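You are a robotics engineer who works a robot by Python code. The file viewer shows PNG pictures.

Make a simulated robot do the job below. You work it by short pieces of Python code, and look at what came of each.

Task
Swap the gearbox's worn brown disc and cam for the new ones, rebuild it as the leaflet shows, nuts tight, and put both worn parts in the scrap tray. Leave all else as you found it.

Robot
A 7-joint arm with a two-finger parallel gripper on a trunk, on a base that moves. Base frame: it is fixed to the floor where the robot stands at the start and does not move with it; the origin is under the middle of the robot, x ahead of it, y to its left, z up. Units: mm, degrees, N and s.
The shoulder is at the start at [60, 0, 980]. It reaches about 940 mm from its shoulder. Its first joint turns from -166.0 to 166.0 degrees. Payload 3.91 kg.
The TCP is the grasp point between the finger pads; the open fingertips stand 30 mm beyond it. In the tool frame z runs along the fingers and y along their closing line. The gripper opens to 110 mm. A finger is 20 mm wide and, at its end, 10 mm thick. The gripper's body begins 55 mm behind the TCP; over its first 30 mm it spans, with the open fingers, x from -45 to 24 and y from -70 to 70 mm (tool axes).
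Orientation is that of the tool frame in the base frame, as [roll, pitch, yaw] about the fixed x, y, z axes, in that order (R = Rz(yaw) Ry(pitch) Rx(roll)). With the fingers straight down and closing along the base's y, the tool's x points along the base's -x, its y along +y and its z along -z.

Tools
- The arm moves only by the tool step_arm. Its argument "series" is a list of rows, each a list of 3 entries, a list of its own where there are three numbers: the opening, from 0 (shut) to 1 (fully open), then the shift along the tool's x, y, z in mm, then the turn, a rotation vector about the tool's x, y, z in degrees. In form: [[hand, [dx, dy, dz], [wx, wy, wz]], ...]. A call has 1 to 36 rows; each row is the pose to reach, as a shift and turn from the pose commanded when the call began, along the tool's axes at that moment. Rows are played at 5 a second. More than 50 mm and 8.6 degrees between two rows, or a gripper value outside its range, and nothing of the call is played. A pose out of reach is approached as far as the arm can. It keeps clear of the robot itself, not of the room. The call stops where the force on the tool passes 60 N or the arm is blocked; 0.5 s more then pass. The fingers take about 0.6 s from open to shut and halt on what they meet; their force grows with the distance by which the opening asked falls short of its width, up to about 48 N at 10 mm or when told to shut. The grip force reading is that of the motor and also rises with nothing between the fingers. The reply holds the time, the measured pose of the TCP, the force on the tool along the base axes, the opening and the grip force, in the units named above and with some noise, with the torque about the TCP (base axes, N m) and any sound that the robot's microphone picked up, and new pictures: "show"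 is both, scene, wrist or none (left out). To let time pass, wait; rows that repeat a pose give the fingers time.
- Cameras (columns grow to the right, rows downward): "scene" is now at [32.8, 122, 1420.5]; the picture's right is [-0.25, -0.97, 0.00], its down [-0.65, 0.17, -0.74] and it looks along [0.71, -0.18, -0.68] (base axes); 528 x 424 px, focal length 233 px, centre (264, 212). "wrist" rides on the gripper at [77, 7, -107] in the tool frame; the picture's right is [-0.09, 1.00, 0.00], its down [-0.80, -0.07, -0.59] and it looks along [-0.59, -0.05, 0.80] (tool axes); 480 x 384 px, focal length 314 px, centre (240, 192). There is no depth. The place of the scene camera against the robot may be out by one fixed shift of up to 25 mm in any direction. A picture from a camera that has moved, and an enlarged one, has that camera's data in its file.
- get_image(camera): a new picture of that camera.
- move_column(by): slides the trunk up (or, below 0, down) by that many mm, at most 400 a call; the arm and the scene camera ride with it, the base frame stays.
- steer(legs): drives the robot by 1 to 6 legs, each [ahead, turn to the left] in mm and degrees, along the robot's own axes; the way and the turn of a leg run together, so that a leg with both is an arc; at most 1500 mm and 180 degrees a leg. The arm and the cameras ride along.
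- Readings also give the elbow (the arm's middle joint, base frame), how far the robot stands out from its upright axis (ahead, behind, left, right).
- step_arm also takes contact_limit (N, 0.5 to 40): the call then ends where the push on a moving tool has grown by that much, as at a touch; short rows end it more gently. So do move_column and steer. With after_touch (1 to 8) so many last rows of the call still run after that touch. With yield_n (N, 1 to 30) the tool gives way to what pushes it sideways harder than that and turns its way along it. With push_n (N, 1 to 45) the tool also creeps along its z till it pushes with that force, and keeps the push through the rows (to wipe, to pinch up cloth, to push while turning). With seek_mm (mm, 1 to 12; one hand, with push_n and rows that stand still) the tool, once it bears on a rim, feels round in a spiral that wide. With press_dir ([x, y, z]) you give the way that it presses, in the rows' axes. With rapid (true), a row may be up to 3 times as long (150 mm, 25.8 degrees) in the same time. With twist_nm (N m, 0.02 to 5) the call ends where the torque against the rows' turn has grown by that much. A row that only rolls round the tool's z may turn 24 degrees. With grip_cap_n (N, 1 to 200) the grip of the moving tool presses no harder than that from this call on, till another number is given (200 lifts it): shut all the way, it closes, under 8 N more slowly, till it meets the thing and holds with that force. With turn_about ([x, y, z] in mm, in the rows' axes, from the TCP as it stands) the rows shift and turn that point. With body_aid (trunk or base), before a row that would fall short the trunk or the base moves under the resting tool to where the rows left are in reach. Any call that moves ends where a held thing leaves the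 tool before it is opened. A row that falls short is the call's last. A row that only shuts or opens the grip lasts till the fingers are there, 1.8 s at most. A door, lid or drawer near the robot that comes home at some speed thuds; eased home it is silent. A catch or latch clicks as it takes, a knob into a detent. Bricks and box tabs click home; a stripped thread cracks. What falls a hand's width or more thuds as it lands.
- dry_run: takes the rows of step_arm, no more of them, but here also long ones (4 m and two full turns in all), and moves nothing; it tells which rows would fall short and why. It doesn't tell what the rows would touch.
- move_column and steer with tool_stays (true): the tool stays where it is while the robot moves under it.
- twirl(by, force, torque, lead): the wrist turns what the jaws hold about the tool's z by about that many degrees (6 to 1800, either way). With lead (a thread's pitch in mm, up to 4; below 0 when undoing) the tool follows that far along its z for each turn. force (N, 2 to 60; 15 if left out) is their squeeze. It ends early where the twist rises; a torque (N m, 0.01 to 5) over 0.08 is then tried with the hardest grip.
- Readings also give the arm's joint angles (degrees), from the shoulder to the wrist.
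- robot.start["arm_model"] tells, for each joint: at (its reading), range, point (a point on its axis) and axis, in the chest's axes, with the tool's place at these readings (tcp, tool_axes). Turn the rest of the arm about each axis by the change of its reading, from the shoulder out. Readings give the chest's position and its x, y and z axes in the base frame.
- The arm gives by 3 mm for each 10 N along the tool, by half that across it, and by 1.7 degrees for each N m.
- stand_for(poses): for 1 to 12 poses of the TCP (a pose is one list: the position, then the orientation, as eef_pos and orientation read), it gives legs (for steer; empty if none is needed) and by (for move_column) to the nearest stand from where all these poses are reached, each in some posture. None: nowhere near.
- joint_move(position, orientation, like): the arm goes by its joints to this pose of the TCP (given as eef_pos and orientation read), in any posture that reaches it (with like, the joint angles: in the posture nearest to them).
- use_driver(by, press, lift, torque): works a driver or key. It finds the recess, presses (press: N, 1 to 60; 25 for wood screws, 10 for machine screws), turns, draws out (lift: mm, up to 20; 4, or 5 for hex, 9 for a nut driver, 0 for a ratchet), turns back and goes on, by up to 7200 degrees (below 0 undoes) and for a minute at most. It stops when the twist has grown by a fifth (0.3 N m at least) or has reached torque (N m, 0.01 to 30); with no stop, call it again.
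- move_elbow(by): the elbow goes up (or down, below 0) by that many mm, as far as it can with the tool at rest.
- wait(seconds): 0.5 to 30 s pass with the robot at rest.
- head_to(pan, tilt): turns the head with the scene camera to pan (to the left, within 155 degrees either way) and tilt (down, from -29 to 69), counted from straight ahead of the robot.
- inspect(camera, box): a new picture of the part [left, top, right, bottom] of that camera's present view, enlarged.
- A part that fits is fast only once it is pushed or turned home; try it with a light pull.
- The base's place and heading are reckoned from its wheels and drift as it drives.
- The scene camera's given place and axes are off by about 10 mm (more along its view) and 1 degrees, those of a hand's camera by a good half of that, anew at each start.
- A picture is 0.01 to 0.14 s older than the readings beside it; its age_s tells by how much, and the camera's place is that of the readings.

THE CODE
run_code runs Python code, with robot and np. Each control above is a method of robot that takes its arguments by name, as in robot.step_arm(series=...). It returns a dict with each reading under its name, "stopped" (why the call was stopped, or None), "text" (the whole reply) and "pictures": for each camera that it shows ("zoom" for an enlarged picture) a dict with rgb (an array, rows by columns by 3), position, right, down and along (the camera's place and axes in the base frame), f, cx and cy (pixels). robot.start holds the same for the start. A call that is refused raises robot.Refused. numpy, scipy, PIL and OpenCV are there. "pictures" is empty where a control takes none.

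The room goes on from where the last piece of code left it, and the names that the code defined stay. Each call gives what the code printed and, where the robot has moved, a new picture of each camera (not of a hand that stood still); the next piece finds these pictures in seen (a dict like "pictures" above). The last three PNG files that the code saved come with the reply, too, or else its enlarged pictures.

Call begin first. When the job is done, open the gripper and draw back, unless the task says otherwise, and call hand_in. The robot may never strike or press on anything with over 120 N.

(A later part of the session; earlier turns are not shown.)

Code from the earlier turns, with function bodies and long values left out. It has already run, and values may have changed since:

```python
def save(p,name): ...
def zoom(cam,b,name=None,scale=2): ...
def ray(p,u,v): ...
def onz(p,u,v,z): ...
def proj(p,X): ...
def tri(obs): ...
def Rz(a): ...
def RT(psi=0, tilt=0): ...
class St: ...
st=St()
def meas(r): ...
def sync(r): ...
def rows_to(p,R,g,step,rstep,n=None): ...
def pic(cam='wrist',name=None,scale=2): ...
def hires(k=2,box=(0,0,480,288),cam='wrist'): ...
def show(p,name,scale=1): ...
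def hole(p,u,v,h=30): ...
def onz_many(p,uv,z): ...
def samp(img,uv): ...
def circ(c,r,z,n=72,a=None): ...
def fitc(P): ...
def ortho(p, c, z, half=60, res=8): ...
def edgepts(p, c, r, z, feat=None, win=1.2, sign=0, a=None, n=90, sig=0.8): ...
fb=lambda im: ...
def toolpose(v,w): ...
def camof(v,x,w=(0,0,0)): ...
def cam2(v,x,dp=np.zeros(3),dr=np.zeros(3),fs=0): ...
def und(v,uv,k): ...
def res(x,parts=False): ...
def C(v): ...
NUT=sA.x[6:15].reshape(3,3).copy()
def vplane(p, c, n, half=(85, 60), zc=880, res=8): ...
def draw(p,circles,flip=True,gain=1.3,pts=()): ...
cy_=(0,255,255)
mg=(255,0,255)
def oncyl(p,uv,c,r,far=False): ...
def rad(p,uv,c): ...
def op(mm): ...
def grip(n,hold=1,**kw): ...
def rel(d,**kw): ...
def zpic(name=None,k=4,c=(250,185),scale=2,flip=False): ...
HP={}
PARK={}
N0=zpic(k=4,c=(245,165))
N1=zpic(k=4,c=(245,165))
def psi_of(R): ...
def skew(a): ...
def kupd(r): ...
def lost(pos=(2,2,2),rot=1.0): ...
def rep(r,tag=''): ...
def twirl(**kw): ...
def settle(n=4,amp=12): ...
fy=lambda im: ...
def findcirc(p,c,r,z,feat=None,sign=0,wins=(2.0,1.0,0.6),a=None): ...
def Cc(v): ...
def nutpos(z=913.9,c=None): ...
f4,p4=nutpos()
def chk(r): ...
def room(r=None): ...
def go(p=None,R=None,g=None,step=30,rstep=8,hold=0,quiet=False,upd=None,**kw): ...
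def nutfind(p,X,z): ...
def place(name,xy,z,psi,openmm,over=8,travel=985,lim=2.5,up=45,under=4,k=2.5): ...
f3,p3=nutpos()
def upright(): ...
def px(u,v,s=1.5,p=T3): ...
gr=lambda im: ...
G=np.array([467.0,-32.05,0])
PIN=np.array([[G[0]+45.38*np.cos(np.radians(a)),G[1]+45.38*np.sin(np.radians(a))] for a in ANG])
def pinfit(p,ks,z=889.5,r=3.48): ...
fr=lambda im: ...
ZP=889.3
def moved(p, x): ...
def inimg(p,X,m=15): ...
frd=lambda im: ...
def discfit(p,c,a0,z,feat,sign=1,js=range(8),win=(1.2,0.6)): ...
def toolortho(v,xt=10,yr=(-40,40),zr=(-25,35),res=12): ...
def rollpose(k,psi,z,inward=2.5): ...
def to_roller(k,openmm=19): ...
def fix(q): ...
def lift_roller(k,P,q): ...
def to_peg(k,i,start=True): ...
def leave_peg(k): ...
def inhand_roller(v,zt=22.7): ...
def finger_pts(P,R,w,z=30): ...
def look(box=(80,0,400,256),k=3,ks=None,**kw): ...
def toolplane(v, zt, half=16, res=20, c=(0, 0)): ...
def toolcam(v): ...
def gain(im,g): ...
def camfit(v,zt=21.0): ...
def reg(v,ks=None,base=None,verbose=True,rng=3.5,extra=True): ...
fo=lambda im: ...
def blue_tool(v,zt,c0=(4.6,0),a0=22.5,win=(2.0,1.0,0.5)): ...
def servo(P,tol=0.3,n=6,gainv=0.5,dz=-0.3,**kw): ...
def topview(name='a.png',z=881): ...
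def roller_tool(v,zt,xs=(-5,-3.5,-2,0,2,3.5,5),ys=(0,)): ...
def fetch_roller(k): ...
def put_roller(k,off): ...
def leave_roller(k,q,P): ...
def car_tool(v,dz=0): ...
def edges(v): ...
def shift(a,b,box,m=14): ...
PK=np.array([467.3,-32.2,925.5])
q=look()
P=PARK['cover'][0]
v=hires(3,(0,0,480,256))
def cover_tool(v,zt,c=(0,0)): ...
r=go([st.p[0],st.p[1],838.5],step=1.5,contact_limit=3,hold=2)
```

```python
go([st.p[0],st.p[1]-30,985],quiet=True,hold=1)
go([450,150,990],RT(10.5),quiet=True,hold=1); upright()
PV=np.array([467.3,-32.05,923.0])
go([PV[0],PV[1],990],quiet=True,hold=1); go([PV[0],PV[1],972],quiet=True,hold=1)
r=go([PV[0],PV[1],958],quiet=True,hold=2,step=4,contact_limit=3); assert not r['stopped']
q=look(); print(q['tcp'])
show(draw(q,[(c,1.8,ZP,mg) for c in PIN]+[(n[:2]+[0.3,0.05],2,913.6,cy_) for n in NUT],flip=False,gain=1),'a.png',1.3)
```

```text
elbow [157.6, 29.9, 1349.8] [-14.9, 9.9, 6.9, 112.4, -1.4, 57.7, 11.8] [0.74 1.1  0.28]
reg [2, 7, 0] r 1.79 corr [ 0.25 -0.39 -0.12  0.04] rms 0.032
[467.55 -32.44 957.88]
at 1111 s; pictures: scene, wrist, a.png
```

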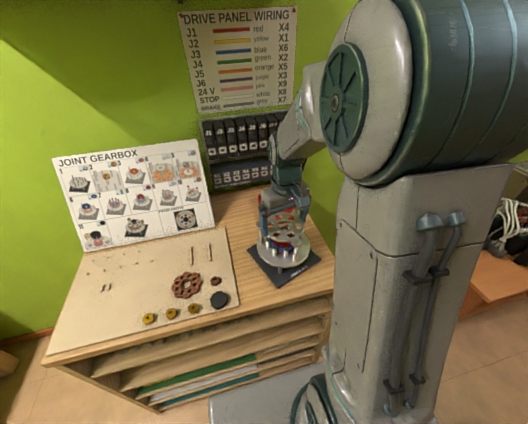

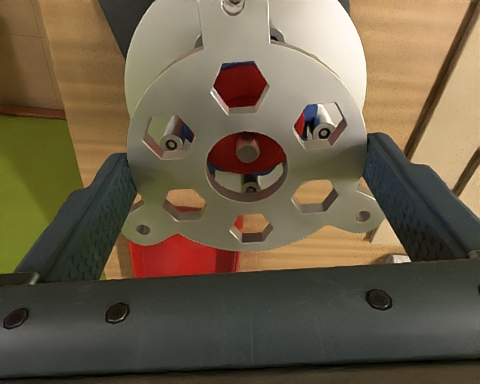

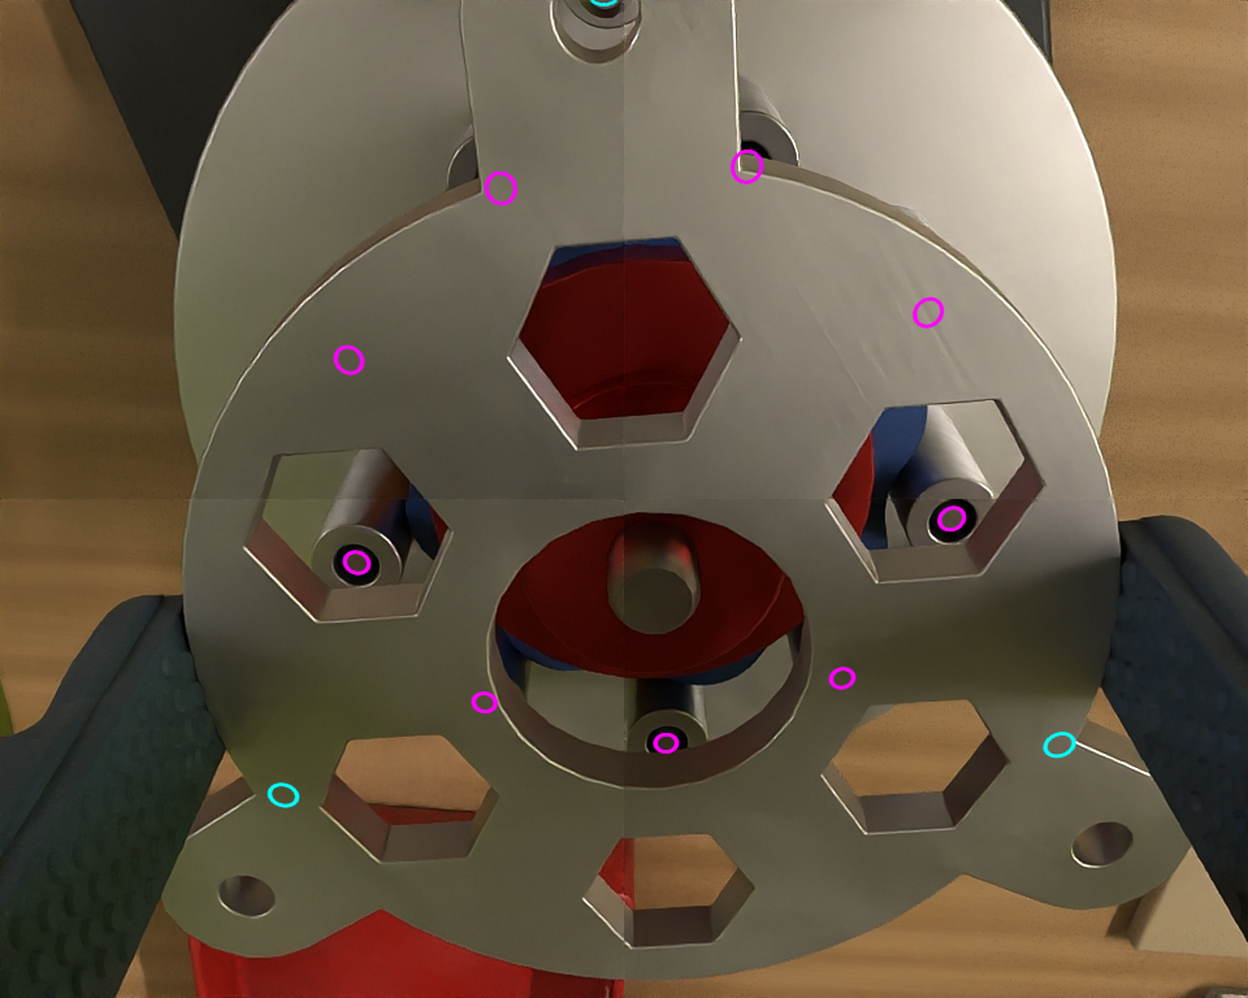

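```python
r=rel([-0.4,0.5,-9],step=2,hold=1,contact_limit=3); assert not r['stopped']
r=go([st.p[0],st.p[1],935],step=0.7,contact_limit=4,hold=1)
v=hires(3,(0,0,480,256)); show(v,'a.png')
```

```text
t=1112.4 cmd [466.9  -31.55 949.  ] d [-0.31  0.   -1.05] r [-0. -0.  0.] F [0.8, -0.2, -2.0] T [-0.02, 0.0, 0.01] w 106.8 gf 32.7 []
 t=1116.8 cmd [466.9  -31.55 935.  ] d [-1.01 -0.2   1.05] r [-0.  -0.  -0.1] F [-0.1, 0.3, -1.3] T [0.01, 0.0, 0.01] w 106.8 gf 32.4 []
at 1117 s; pictures: scene, wrist, a.png
```

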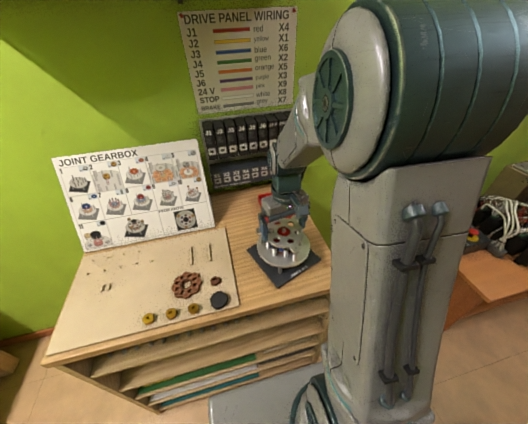

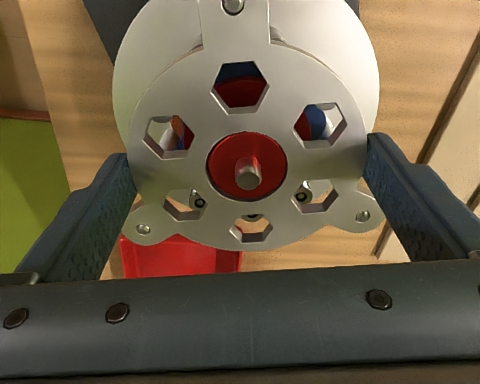

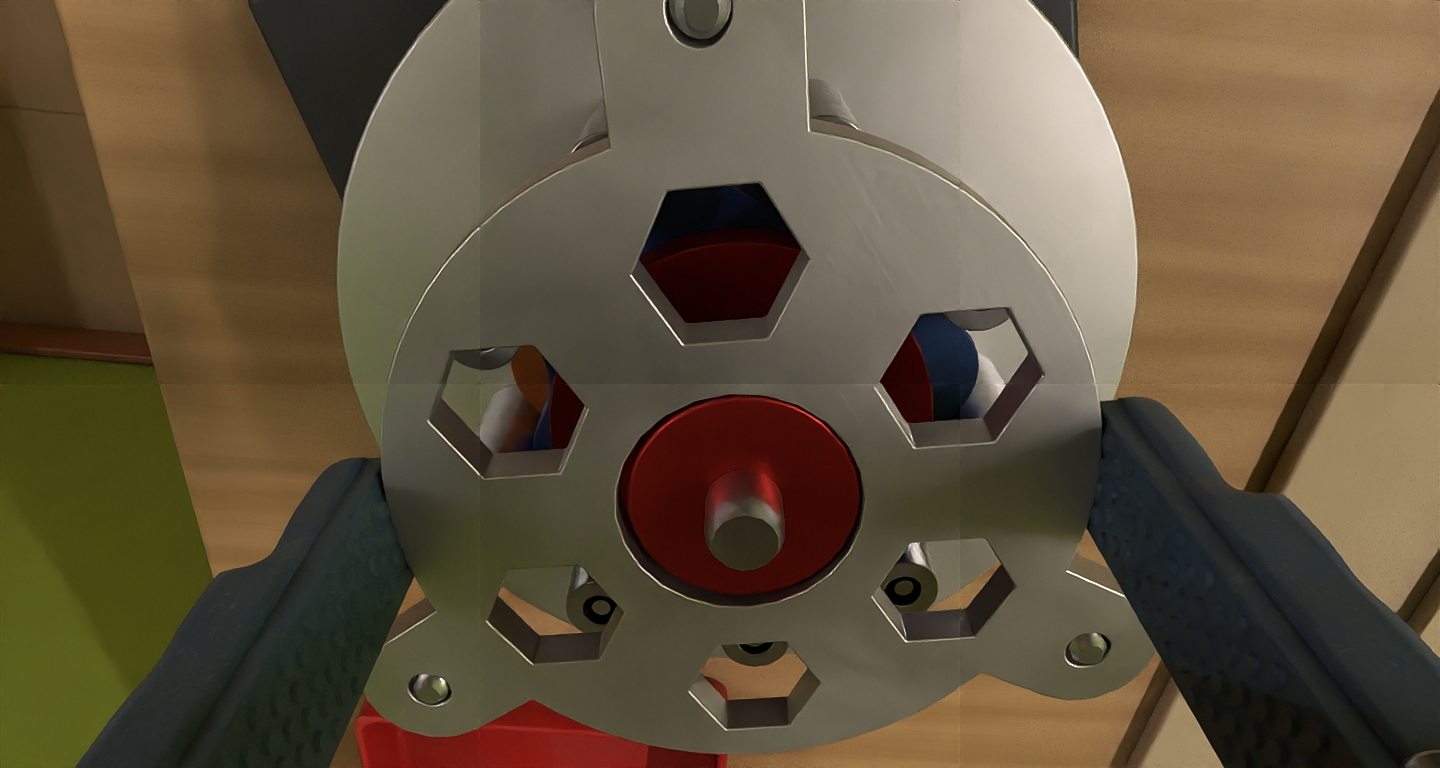

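```python
r=go([st.p[0],st.p[1]+0.1,918],step=0.8,contact_limit=5,hold=1)
v=hires(3,(0,0,480,256)); show(np.vstack([HP['cover0']['rgb'],v['rgb']]),'a.png',0.8)
```

```text
t=1121.2 cmd [466.9  -31.48 922.76] d [ 0.49 -0.57 -0.  ] r [-0. -0.  0.] F [-1.2, -0.4, 0.3] T [-0.08, 0.01, -0.01] w 106.8 gf 31.5 ['stopped in row 20: TOUCH']
at 1121 s; pictures: scene, wrist, a.png
```

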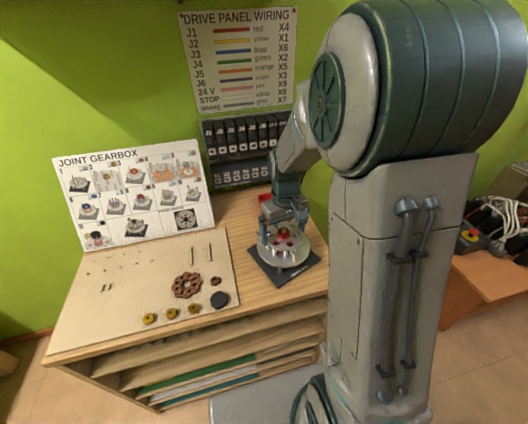

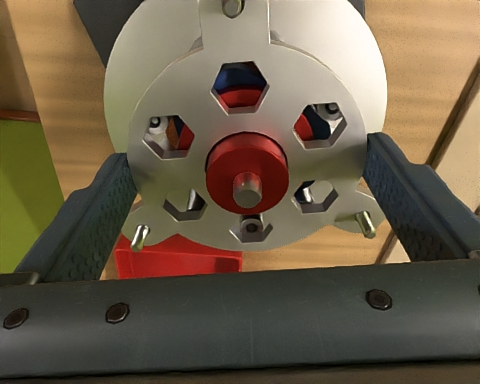

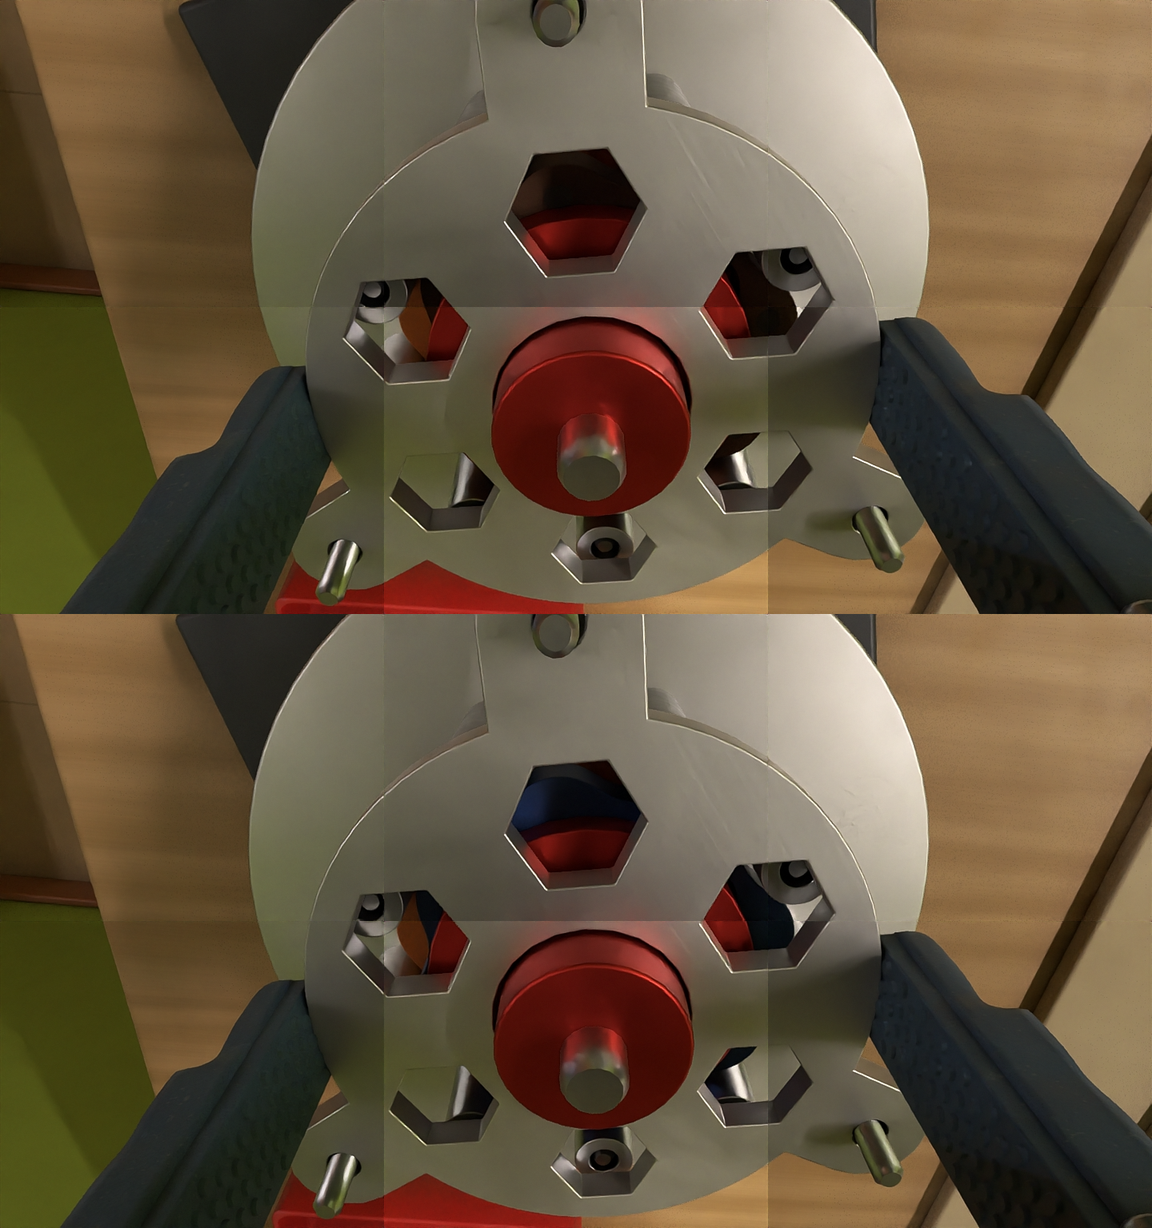

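```python
go(g=1,hold=2,quiet=True)
r=rel([0,0,14],step=2,hold=1,contact_limit=4,quiet=True); assert not r['stopped']
go([st.p[0],st.p[1],985],quiet=True,hold=1)
def nut_tool(v,zt):
    p=toolcam(v); uv=proj(p,[0,0,-zt]); o,_=hole(p,*uv,h=55); X=onz(p,o[0],o[1],-zt)
    f,e=findcirc(p,X,3.3,-zt,fy,1,(0.8,0.5)); return f,e
for n in ('nutA','nutB','nutC'): print(n,nut_tool(HP[n],20.7))
def fetch_nut(name):
    P=PARK[name][0]
    go([st.p[0],st.p[1],max(985,st.p[2])],quiet=True,hold=1)
    go([420,150,975],RT(0),g=op(38),quiet=True,hold=1)
    go([P[0],P[1],930],quiet=True,hold=1); go([P[0],P[1],895],quiet=True,hold=1); go([P[0],P[1],866],quiet=True,hold=1)
    r=go([P[0],P[1],843],quiet=True,hold=2,step=5,contact_limit=3); assert not r['stopped']
    for i in range(3):
        v=zpic(k=4,c=(245,165)); f,e=nut_tool(v,21.3); print('seen',f,e)
        d=np.array([f[0]+0.3,f[1]-0.08])
        if np.linalg.norm(d)<0.4: break
        rel(np.r_[0.7*d,0],hold=2,quiet=True)
    r=grip(20,hold=2); assert 22.5<r['width']<26.5
    rel([0,0,12],step=3,hold=1,quiet=True); rel([0,0,40],hold=1,quiet=True)
    v=zpic(k=4,c=(245,165)); HP[name+'2']=v; f,e=nut_tool(v,21.3); print('in hand',f,e)
    return f[:2]
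off=fetch_nut('nutA'); show(HP['nutA2'],'a.png',2)
```

```text
nutA (array([1.08, 0.05, 3.36]), 0.01997419578252657)
nutB (array([0.55, 0.04, 3.39]), 0.02470138626460594)
nutC (array([0.26, 0.14, 3.32]), 0.02551335247055686)
seen [-1.57  1.27  3.31] 0.01917272198834663
seen [-0.56  0.84  3.32] 0.018663720098941905
seen [-0.76 -0.25  3.33] 0.020260284005301887
grip t=1135.8 cmd [358.61 241.13 843.  ] d [ 0.39  0.12 -0.75] r [0.1 0.  0.1] F [0.3, -1.1, 0.2] T [-0.01, 0.01, 0.03] w 24.6 gf 18.4 ['mean force: [0.03, -0.02, 0.3]']
in hand [-0.2   0.1   3.31] 0.07111472654402173
at 1138 s; pictures: scene, wrist, a.png
```

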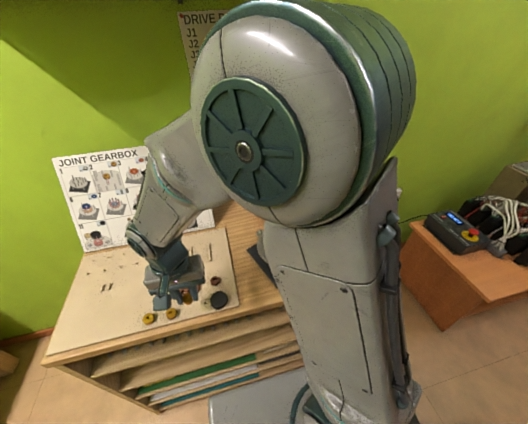

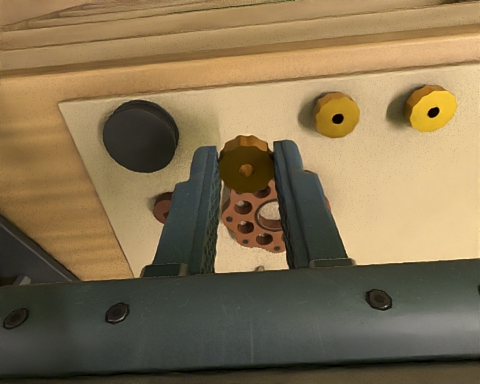

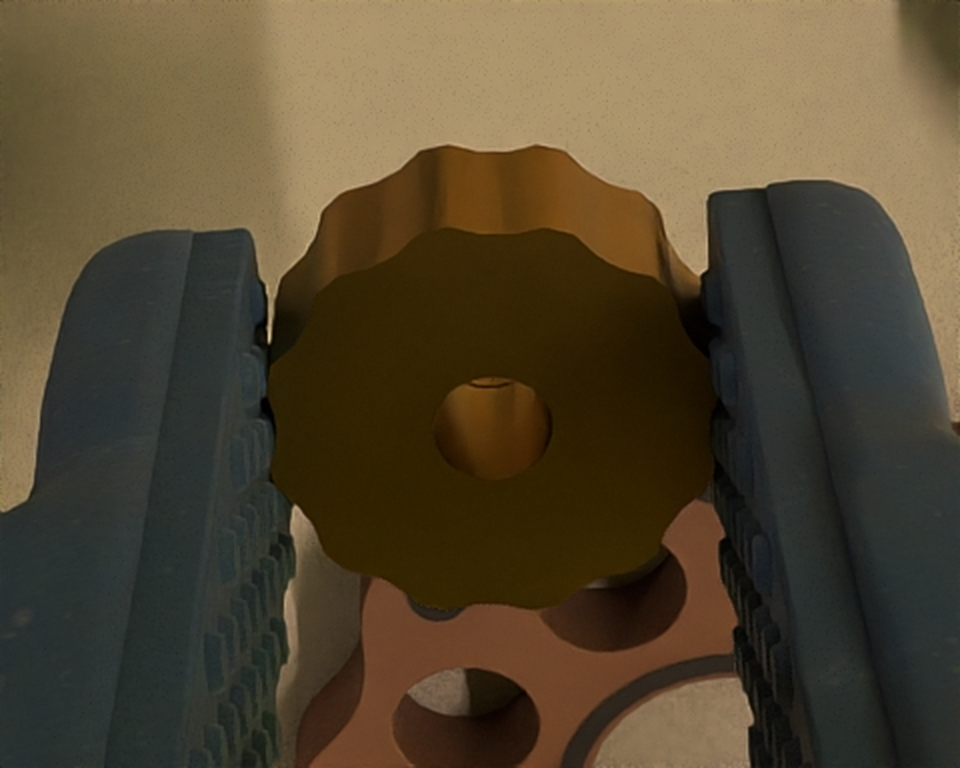

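```python
STUD=np.array([[G[0]+65.4*np.cos(np.radians(a)),G[1]+65.4*np.sin(np.radians(a))] for a in (190.33,70.33,310.33)]); print(STUD)
def over_stud(i,psi=0):
    go([st.p[0],st.p[1],985],quiet=True,hold=1)
    go([440,120,995],RT(psi),quiet=True,hold=1)
    go([STUD[i][0],STUD[i][1],1000],quiet=True,hold=1); go([STUD[i][0],STUD[i][1],987],quiet=True,hold=1)
    go([STUD[i][0],STUD[i][1],976],quiet=True,hold=2,step=6)
    v=zpic(k=4,c=(245,130)); p=Cc(v)
    f,e=findcirc(p,STUD[i],2.0,913.6,None,0,(1.5,0.9,0.5)); print('stud',f,e,f[:2]-STUD[i])
    show(draw(p,[(f,f[2],913.6,mg),(STUD[i],3.7,899.7,cy_)],flip=False),'a.png',2)
    return f,p
f,p=over_stud(0)
```

```text
[[402.66 -43.78]
 [489.01  29.53]
 [509.33 -81.91]]
stud [402.72 -43.77   2.5 ] 0.10937553562994173 [0.06 0.  ]
at 1144 s; pictures: scene, wrist, a.png
```

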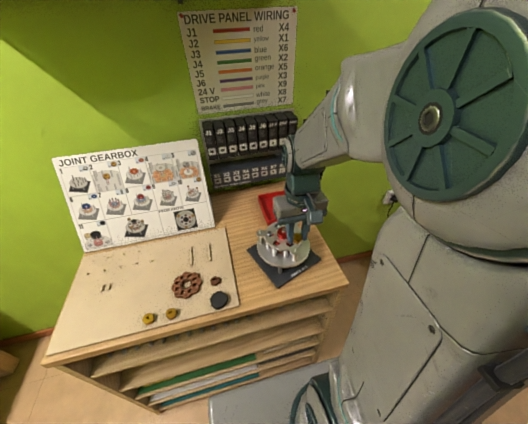

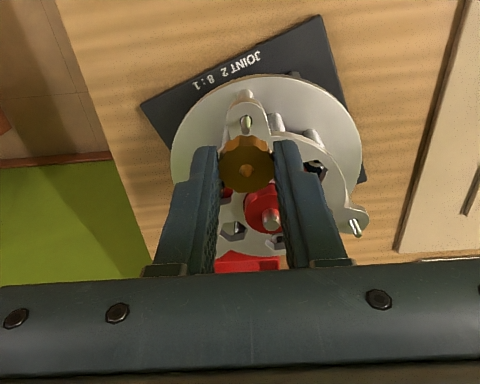

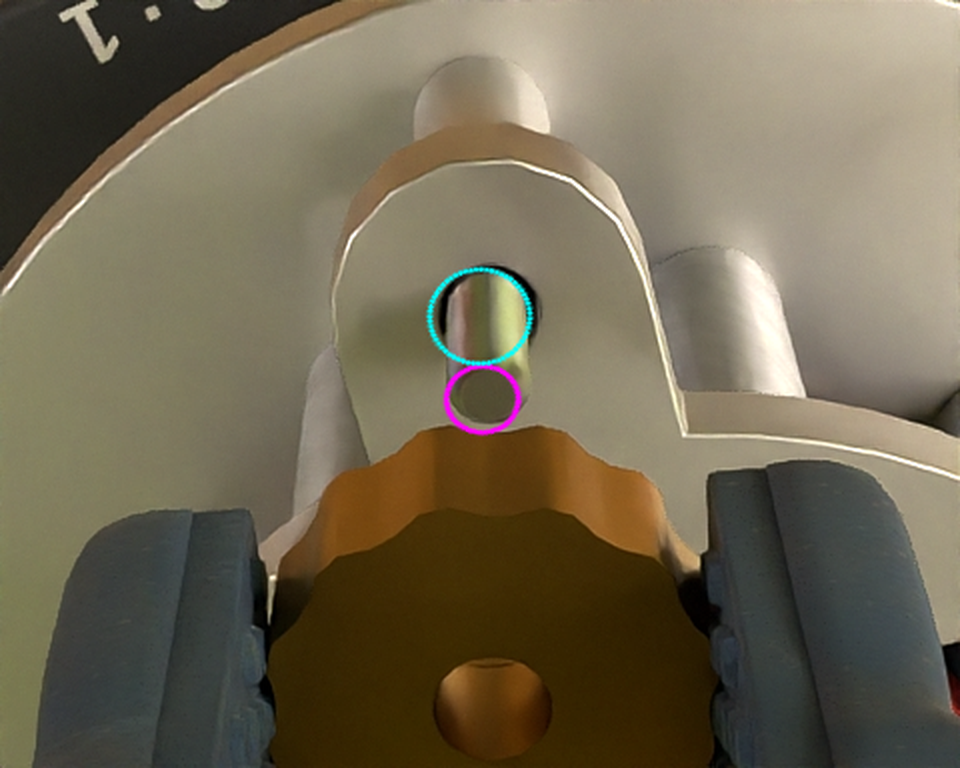

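```python
tip=onz(p,488/2,396/2,913.6); print(tip)
def lower_nut(xy):
    r=go([xy[0],xy[1],952],step=5,hold=1,contact_limit=3,quiet=True); assert not r['stopped']
    r=go([xy[0],xy[1],933],step=0.7,contact_limit=3,hold=1)
    zpic('a.png',k=4,c=(245,165)); return r
r=lower_nut(tip[:2]-off)
```

```text
[402.48 -43.37 913.6 ]
 t=1150.0 cmd [402.67 -43.47 939.15] d [ 0.52 -0.68  0.  ] r [0.1 0.1 0.1] F [-1.1, -0.8, 0.3] T [0.01, 0.03, 0.02] w 24.6 gf 18.1 ['stopped in row 22: TOUCH']
at 1150 s; pictures: scene, wrist, a.png
```

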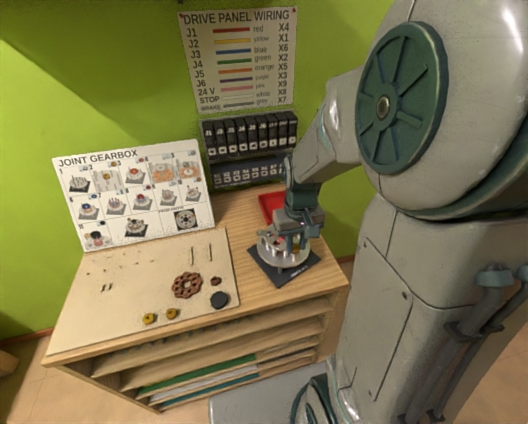

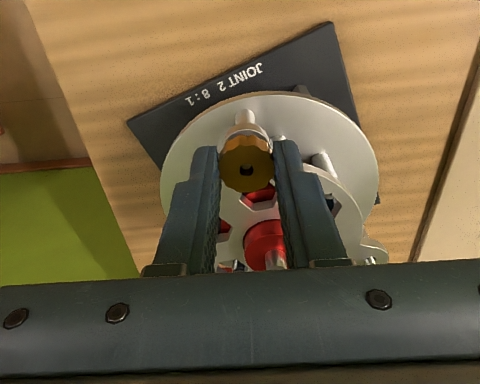

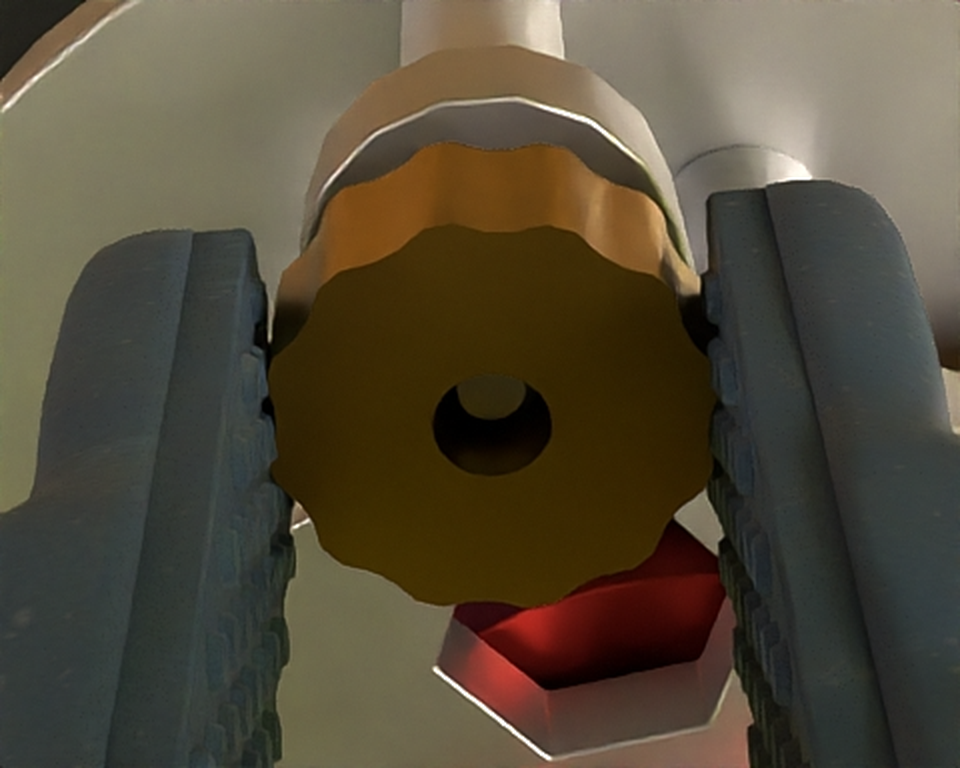

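```python
r=twirl(by=400,force=15,lead=1.0); print(r['joint angles'])
zpic('a.png',k=4,c=(245,165));
```

```text
twirl psi=-40.4 t=1176.0 cmd [402.67 -43.47 936.15] d [ 0.22 -0.78  0.  ] r [0. 0. 0.] F [0.2, -1.0, -0.5] T [0.03, 0.0, -0.03] w 38.9 gf 0.1 ['mean force: [-0.16, 0.03, 0.12]', 'fingers rolled: 400.0', 'strokes: 4']
[-0.1, 4.7, -7.6, 129.4, 0.9, 46.3, 32.3]
at 1176 s; pictures: scene, wrist, a.png
```

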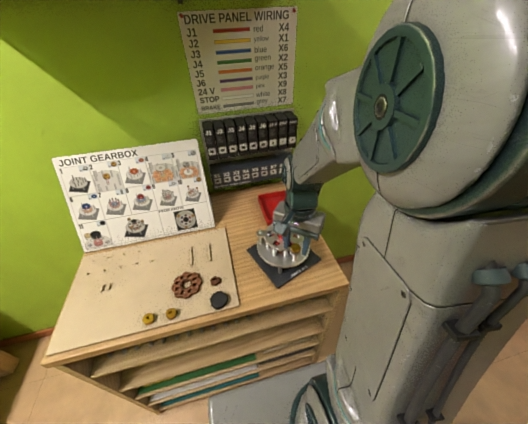

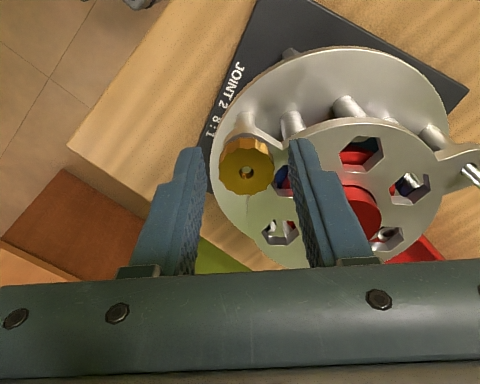

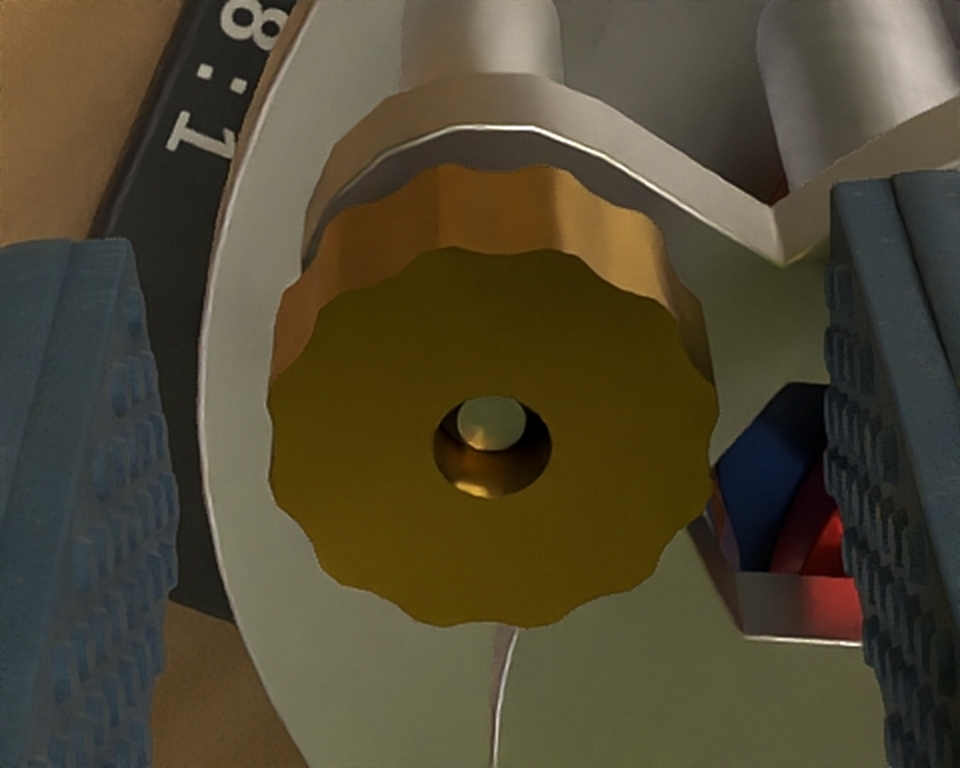

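```python
r=twirl(by=1500,force=15,lead=1.0); print(r['joint angles'])
if not r['stopped']: r=twirl(by=720,force=15,lead=1.0); print(r['joint angles'])
zpic('a.png',k=4,c=(245,165));
```

```text
twirl psi=-12.1 t=1264.5 cmd [402.67 -43.47 931.25] d [-0.28  0.02  0.  ] r [0. 0. 0.] F [0.2, -0.5, -0.1] T [0.0, 0.0, 0.0] w 39.1 gf 0.0 ['mean force: [-0.03, -0.22, 0.05]', 'fingers rolled: 1099.0', 'strokes: 11', 'stopped: it turns too hard, or the strokes slip, at about 0.33 N m']
[3.0, 5.3, -4.4, 129.6, 0.6, 45.7, 4.3]
at 1265 s; pictures: scene, wrist, a.png
```

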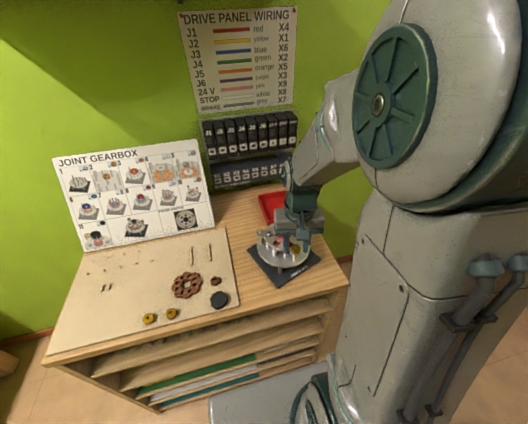

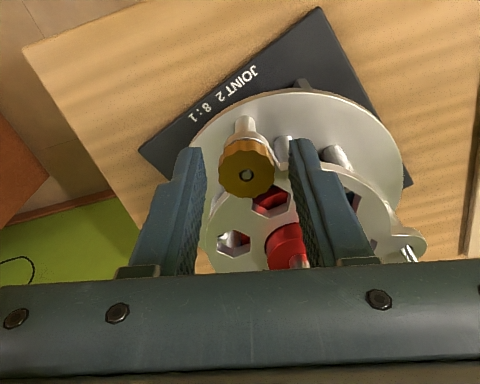

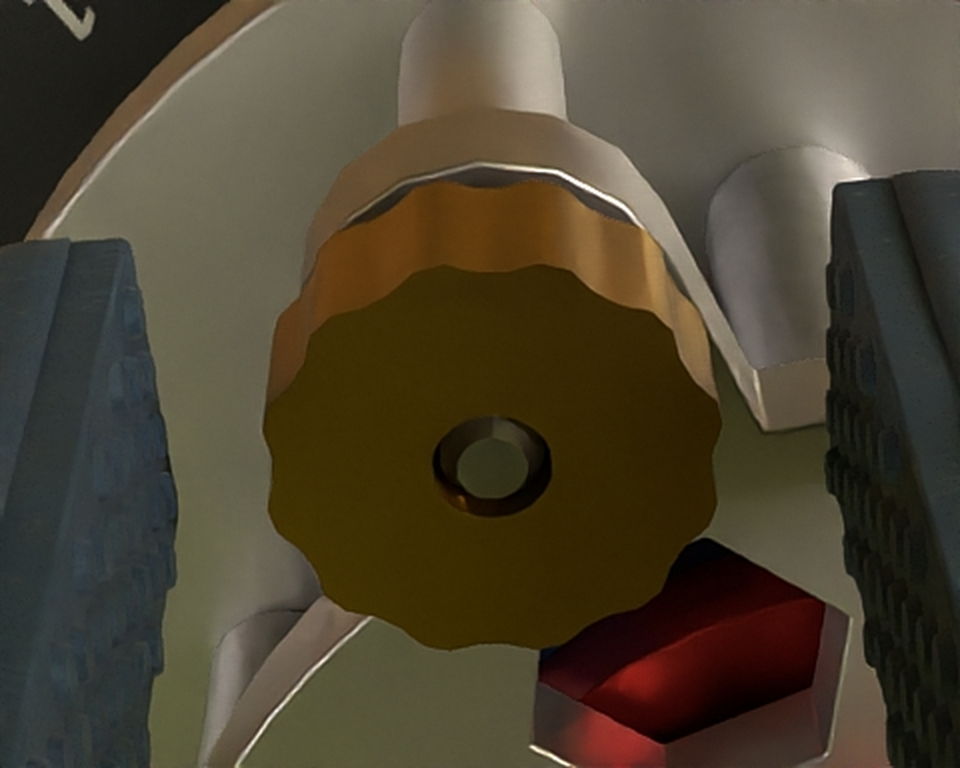

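```python
go([st.p[0],st.p[1],934],hold=1,quiet=True)
ps=psi_of(st.R); go(R=RT(ps),hold=1,quiet=True)
NB=zpic(k=4,c=(245,165))
grip(200,hold=2)
for k in range(1,9):
    r=go(R=RT(ps-0.75*k),hold=3,quiet=True); print(k,r['ft_torque'],r['ft_force'],round(psi_of(meas(r)[1])-ps,1),r['width'],[l for l in r['text'].split('\n') if 'heard' in l])
    if r['ft_torque'][2]>0.33: break
go(g=op(36),hold=2,quiet=True); go(R=RT(ps),hold=2,quiet=True)
NA=zpic(k=4,c=(245,165)); show(np.hstack([NB['rgb'],NA['rgb']]),'a.png',1.5)
```

```text
grip t=1266.7 cmd [402.67 -43.47 934.  ] d [-0.28 -0.28  0.05] r [-0.1   0.02 -0.  ] F [-0.1, -0.2, 0.0] T [0.01, -0.03, -0.01] w 23.4 gf 47.8 ['mean force: [-0.2, -0.64, 0.05]']
1 [-0.02, 0.02, 0.2] [-0.4, -0.6, 0.1] -0.7 23.4 []
2 [-0.03, -0.02, 0.11] [-1.9, 0.1, -1.3] -1.3 23.4 []
3 [-0.01, -0.04, 0.18] [-1.2, -0.4, -2.0] -1.9 23.4 []
4 [-0.02, 0.0, 0.14] [-0.1, 0.0, -3.0] -2.8 23.4 []
5 [0.01, 0.04, 0.14] [-1.4, -0.4, 0.3] -3.5 23.4 []
6 [-0.01, 0.0, 0.18] [0.1, -0.2, -0.6] -4.4 23.4 []
7 [0.01, -0.01, 0.16] [-0.8, 0.2, -3.6] -5.3 23.4 []
8 [-0.04, 0.0, 0.19] [0.2, 0.7, -0.6] -5.9 23.4 []
at 1276 s; pictures: scene, wrist, a.png
```

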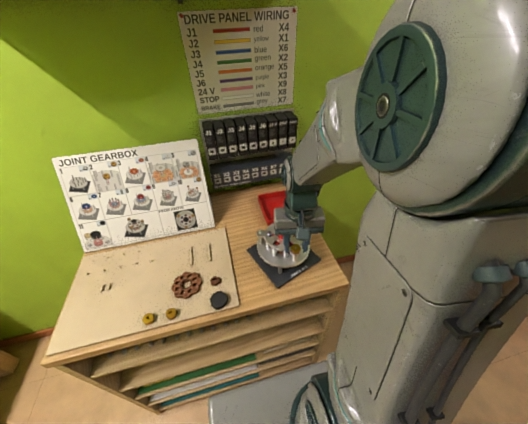

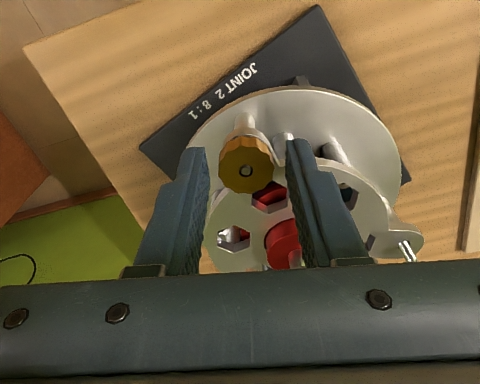

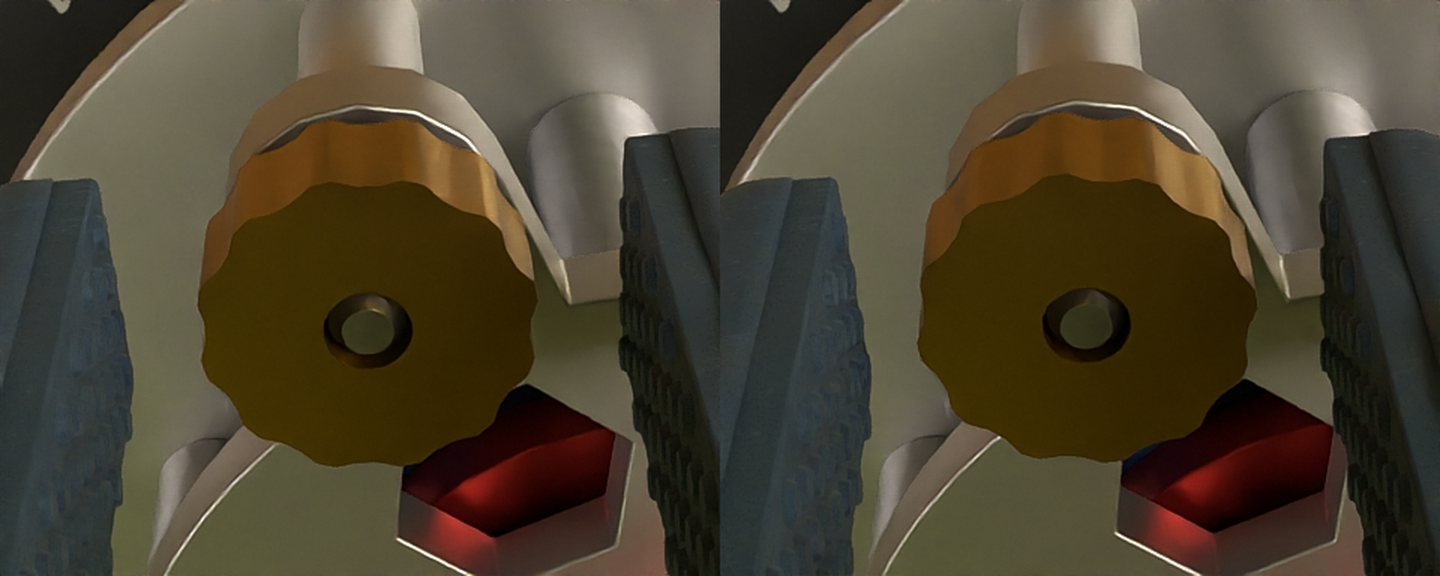

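```python
go(R=RT(ps-5.5),hold=1,quiet=True); ps2=ps-5.5
grip(200,hold=2)
tot=0
for k in range(6):
    cur=psi_of(st.R)
    r=go(R=RT(cur-5),rstep=1.3,hold=0,quiet=True,twist_nm=0.35)
    r2=robot.wait(seconds=0.5); st.last=r2
    print(k,'T',r['ft_torque'],'after',r2['ft_torque'],r['ft_force'],round(psi_of(meas(r)[1])-ps2,1),r['width'],r['stopped'],[l for l in (r['text']+r2['text']).split('\n') if 'heard' in l])
    if r['stopped'] or r['ft_torque'][2]>0.35: break
NA2=zpic('a.png',k=4,c=(245,165))
```

```text
grip t=1277.9 cmd [402.67 -43.47 934.  ] d [-0.68  0.42  0.95] r [-0.03  0.22 -0.1 ] F [0.1, -0.4, 0.7] T [0.0, 0.0, 0.01] w 23.0 gf 48.0 ['mean force: [-0.29, -0.6, -0.09]']
0 T [-0.01, -0.01, 0.35] after [0.02, 0.02, 0.15] [-0.1, 0.5, 0.7] -4.5 23.0 None []
1 T [-0.05, -0.03, 0.32] after [0.01, 0.04, 0.17] [-0.3, -2.4, 0.5] -9.6 23.0 None []
2 T [-0.02, -0.03, 0.35] after [-0.01, 0.01, 0.16] [0.7, -1.5, 0.0] -14.5 23.0 None []
3 T [0.03, -0.01, 0.4] after [0.02, -0.07, 0.19] [0.4, -1.0, -0.2] -19.4 23.0 None []
at 1286 s; pictures: scene, wrist, a.png
```

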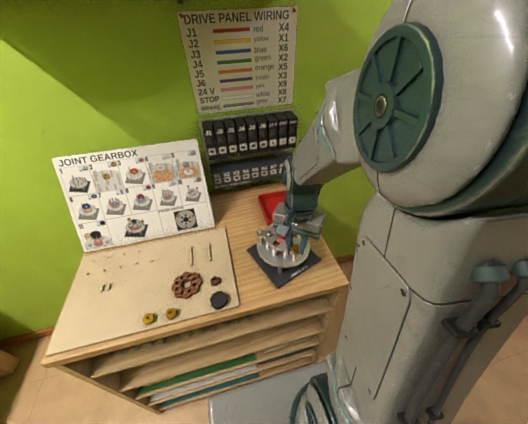

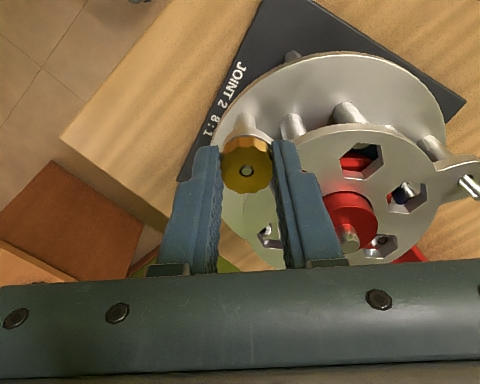

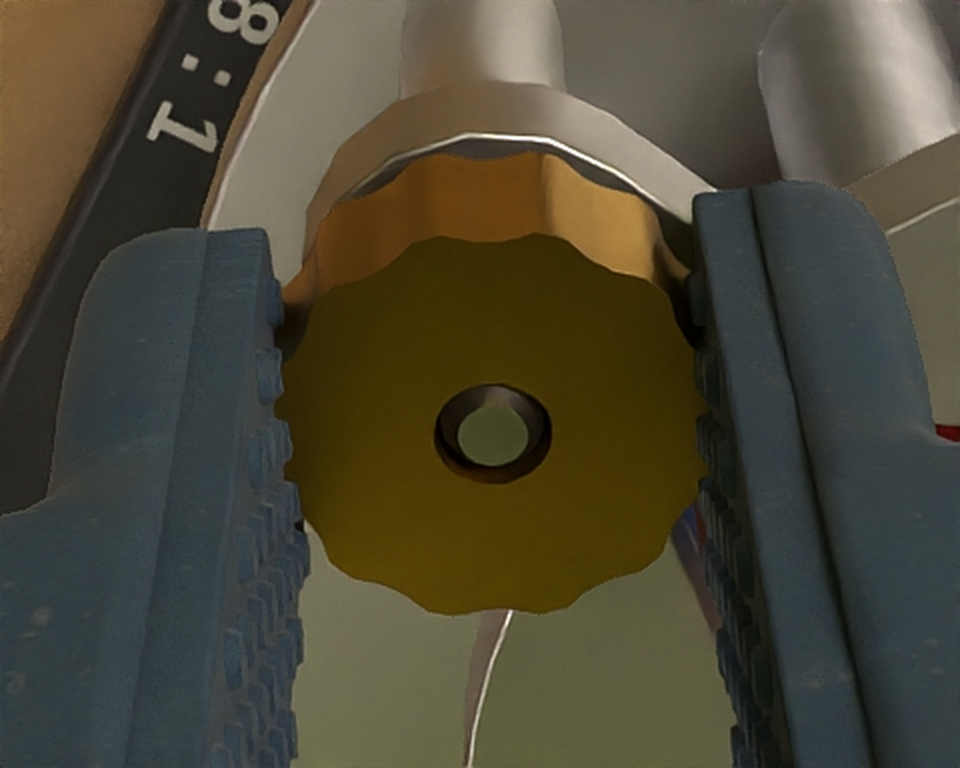

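```python
def protr(v,zt=20.7):
    p=toolcam(v); f,e=nut_tool(v,zt)
    t,e2=findcirc(p,f[:2],2.0,-zt,gr,-1,(0.7,0.4,0.3))
    o=p['position']; k=(f[0]-o[0])/(o[2]+zt)
    return round(float((t[0]-f[0])/k),3),t[2].round(2),round(e2,3),f[2].round(2)
def raw(p): 
    return p
for n,v in (('B as found',p4),('C as found',p3),('A -29deg',N0),('A -389deg',N1),('A twirled',NB),('A +5',NA),('A +25',NA2)): print(n,protr(v))
```

```text
B as found (0.048, np.float64(1.96), 0.018, np.float64(3.29))
C as found (0.068, np.float64(1.97), 0.019, np.float64(3.28))
A -29deg (-0.001, np.float64(1.99), 0.018, np.float64(3.34))
A -389deg (-0.894, np.float64(1.96), 0.018, np.float64(3.33))
A twirled (0.082, np.float64(1.99), 0.021, np.float64(3.34))
A +5 (0.136, np.float64(1.98), 0.022, np.float64(3.29))
A +25 (0.174, np.float64(1.97), 0.018, np.float64(3.31))
at 1286 s; pictures: none, as the robot has not moved
```

```python
go(g=op(36),hold=2,quiet=True)
rel([0,0,25],step=6,quiet=True,hold=1)
off=fetch_nut('nutB')
f,p=over_stud(1)
```

```text
seen [-0.2   0.08  3.29] 0.020032944880556736
grip t=1297.5 cmd [359.95 295.02 843.  ] d [-1.06 -0.17  1.35] r [ 0.2 -0.  -0.1] F [0.5, -1.2, 0.9] T [-0.01, -0.01, 0.03] w 25.1 gf 18.1 ['mean force: [0.18, -0.18, 0.27]']
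in hand [0.41 0.03 3.31] 0.0870946669441226
stud [489.23  30.52   2.14] 0.08191502734839617 [0.22 0.99]
at 1305 s; pictures: scene, wrist, a.png
```

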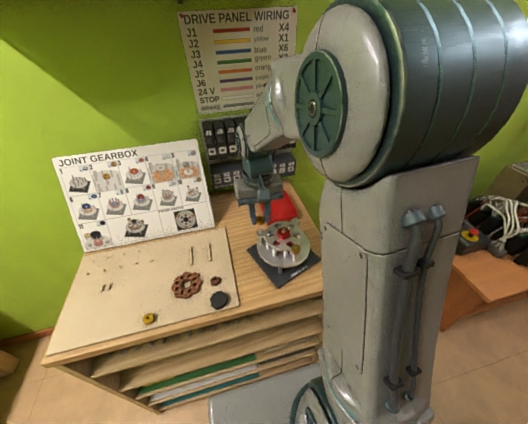

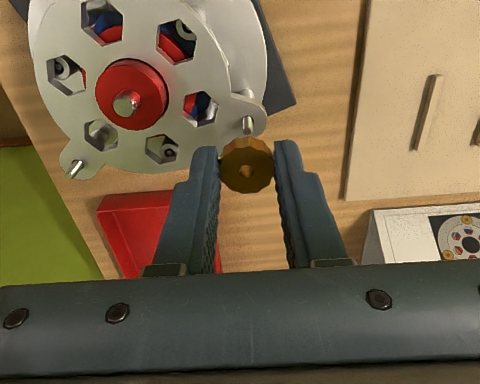

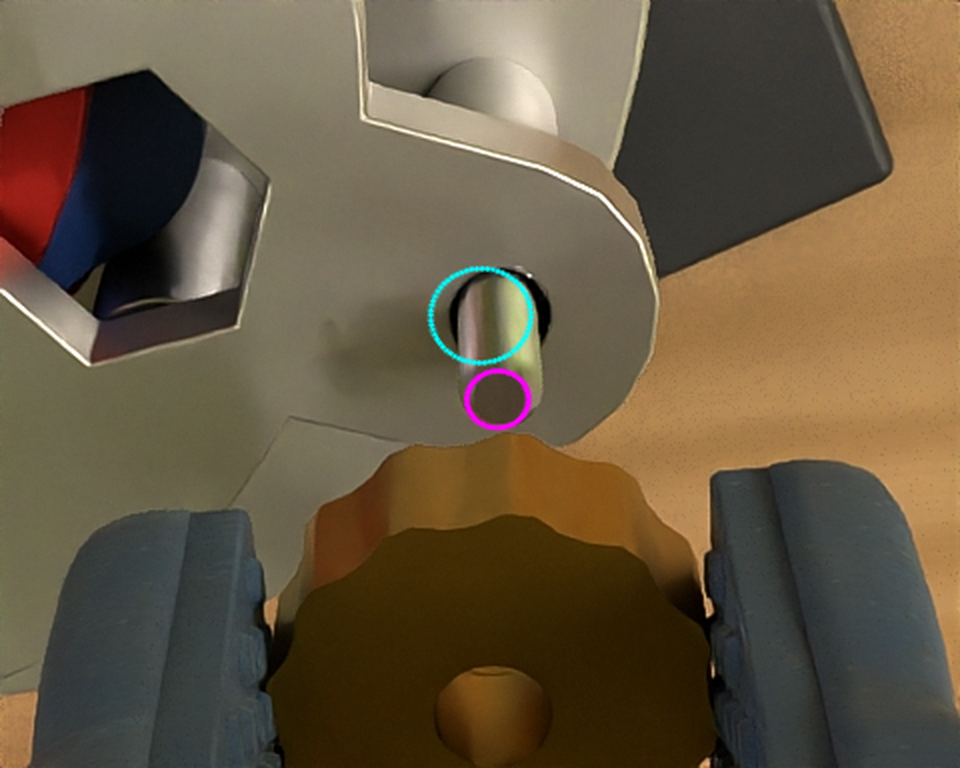

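```python
r=lower_nut(f[:2]+[0,0.1]-off)
assert r['stopped'] and 936.5<st.p[2]<941
r=twirl(by=1800,force=15,lead=1.0); print(r['joint angles'])
if not r['stopped']: r=twirl(by=1200,force=15,lead=1.0); print(r['joint angles'])
v=zpic('a.png',k=4,c=(245,165)); print(protr(v,st.p[2]-913.9))
```

```text
t=1311.6 cmd [488.83  30.6  938.95] d [0.57 0.66 0.  ] r [-0.   0.1  0.1] F [0.5, -0.3, -0.1] T [0.0, 0.0, -0.01] w 25.1 gf 18.0 ['stopped in row 21: TOUCH']
twirl psi=149.4 t=1371.8 cmd [488.83  30.6  935.95] d [ 0.27 -1.74  0.  ] r [0. 0. 0.] F [0.4, 0.3, 1.3] T [-0.03, 0.02, -0.01] w 39.6 gf 0.2 ['mean force: [-0.02, -0.24, -0.04]', 'fingers rolled: 1110.0', 'strokes: 7']
[-61.8, 41.5, -80.0, 114.3, 46.2, 66.2, 172.5]
twirl psi=13.8 t=1429.6 cmd [488.83  30.6  934.65] d [ 0.07 -0.34  0.  ] r [0. 0. 0.] F [-0.5, -0.4, 0.0] T [-0.02, -0.02, 0.01] w 37.3 gf 0.1 ['mean force: [0.08, -0.23, 0.25]', 'fingers rolled: 435.0', 'strokes: 7', 'stopped: it turns too hard, or the strokes slip, at about 0.32 N m']
[-21.4, 16.6, -20.4, 114.7, 7.7, 49.8, -16.9]
(-0.009, np.float64(2.04), 0.066, np.float64(3.31))
at 1430 s; pictures: scene, wrist, a.png
```

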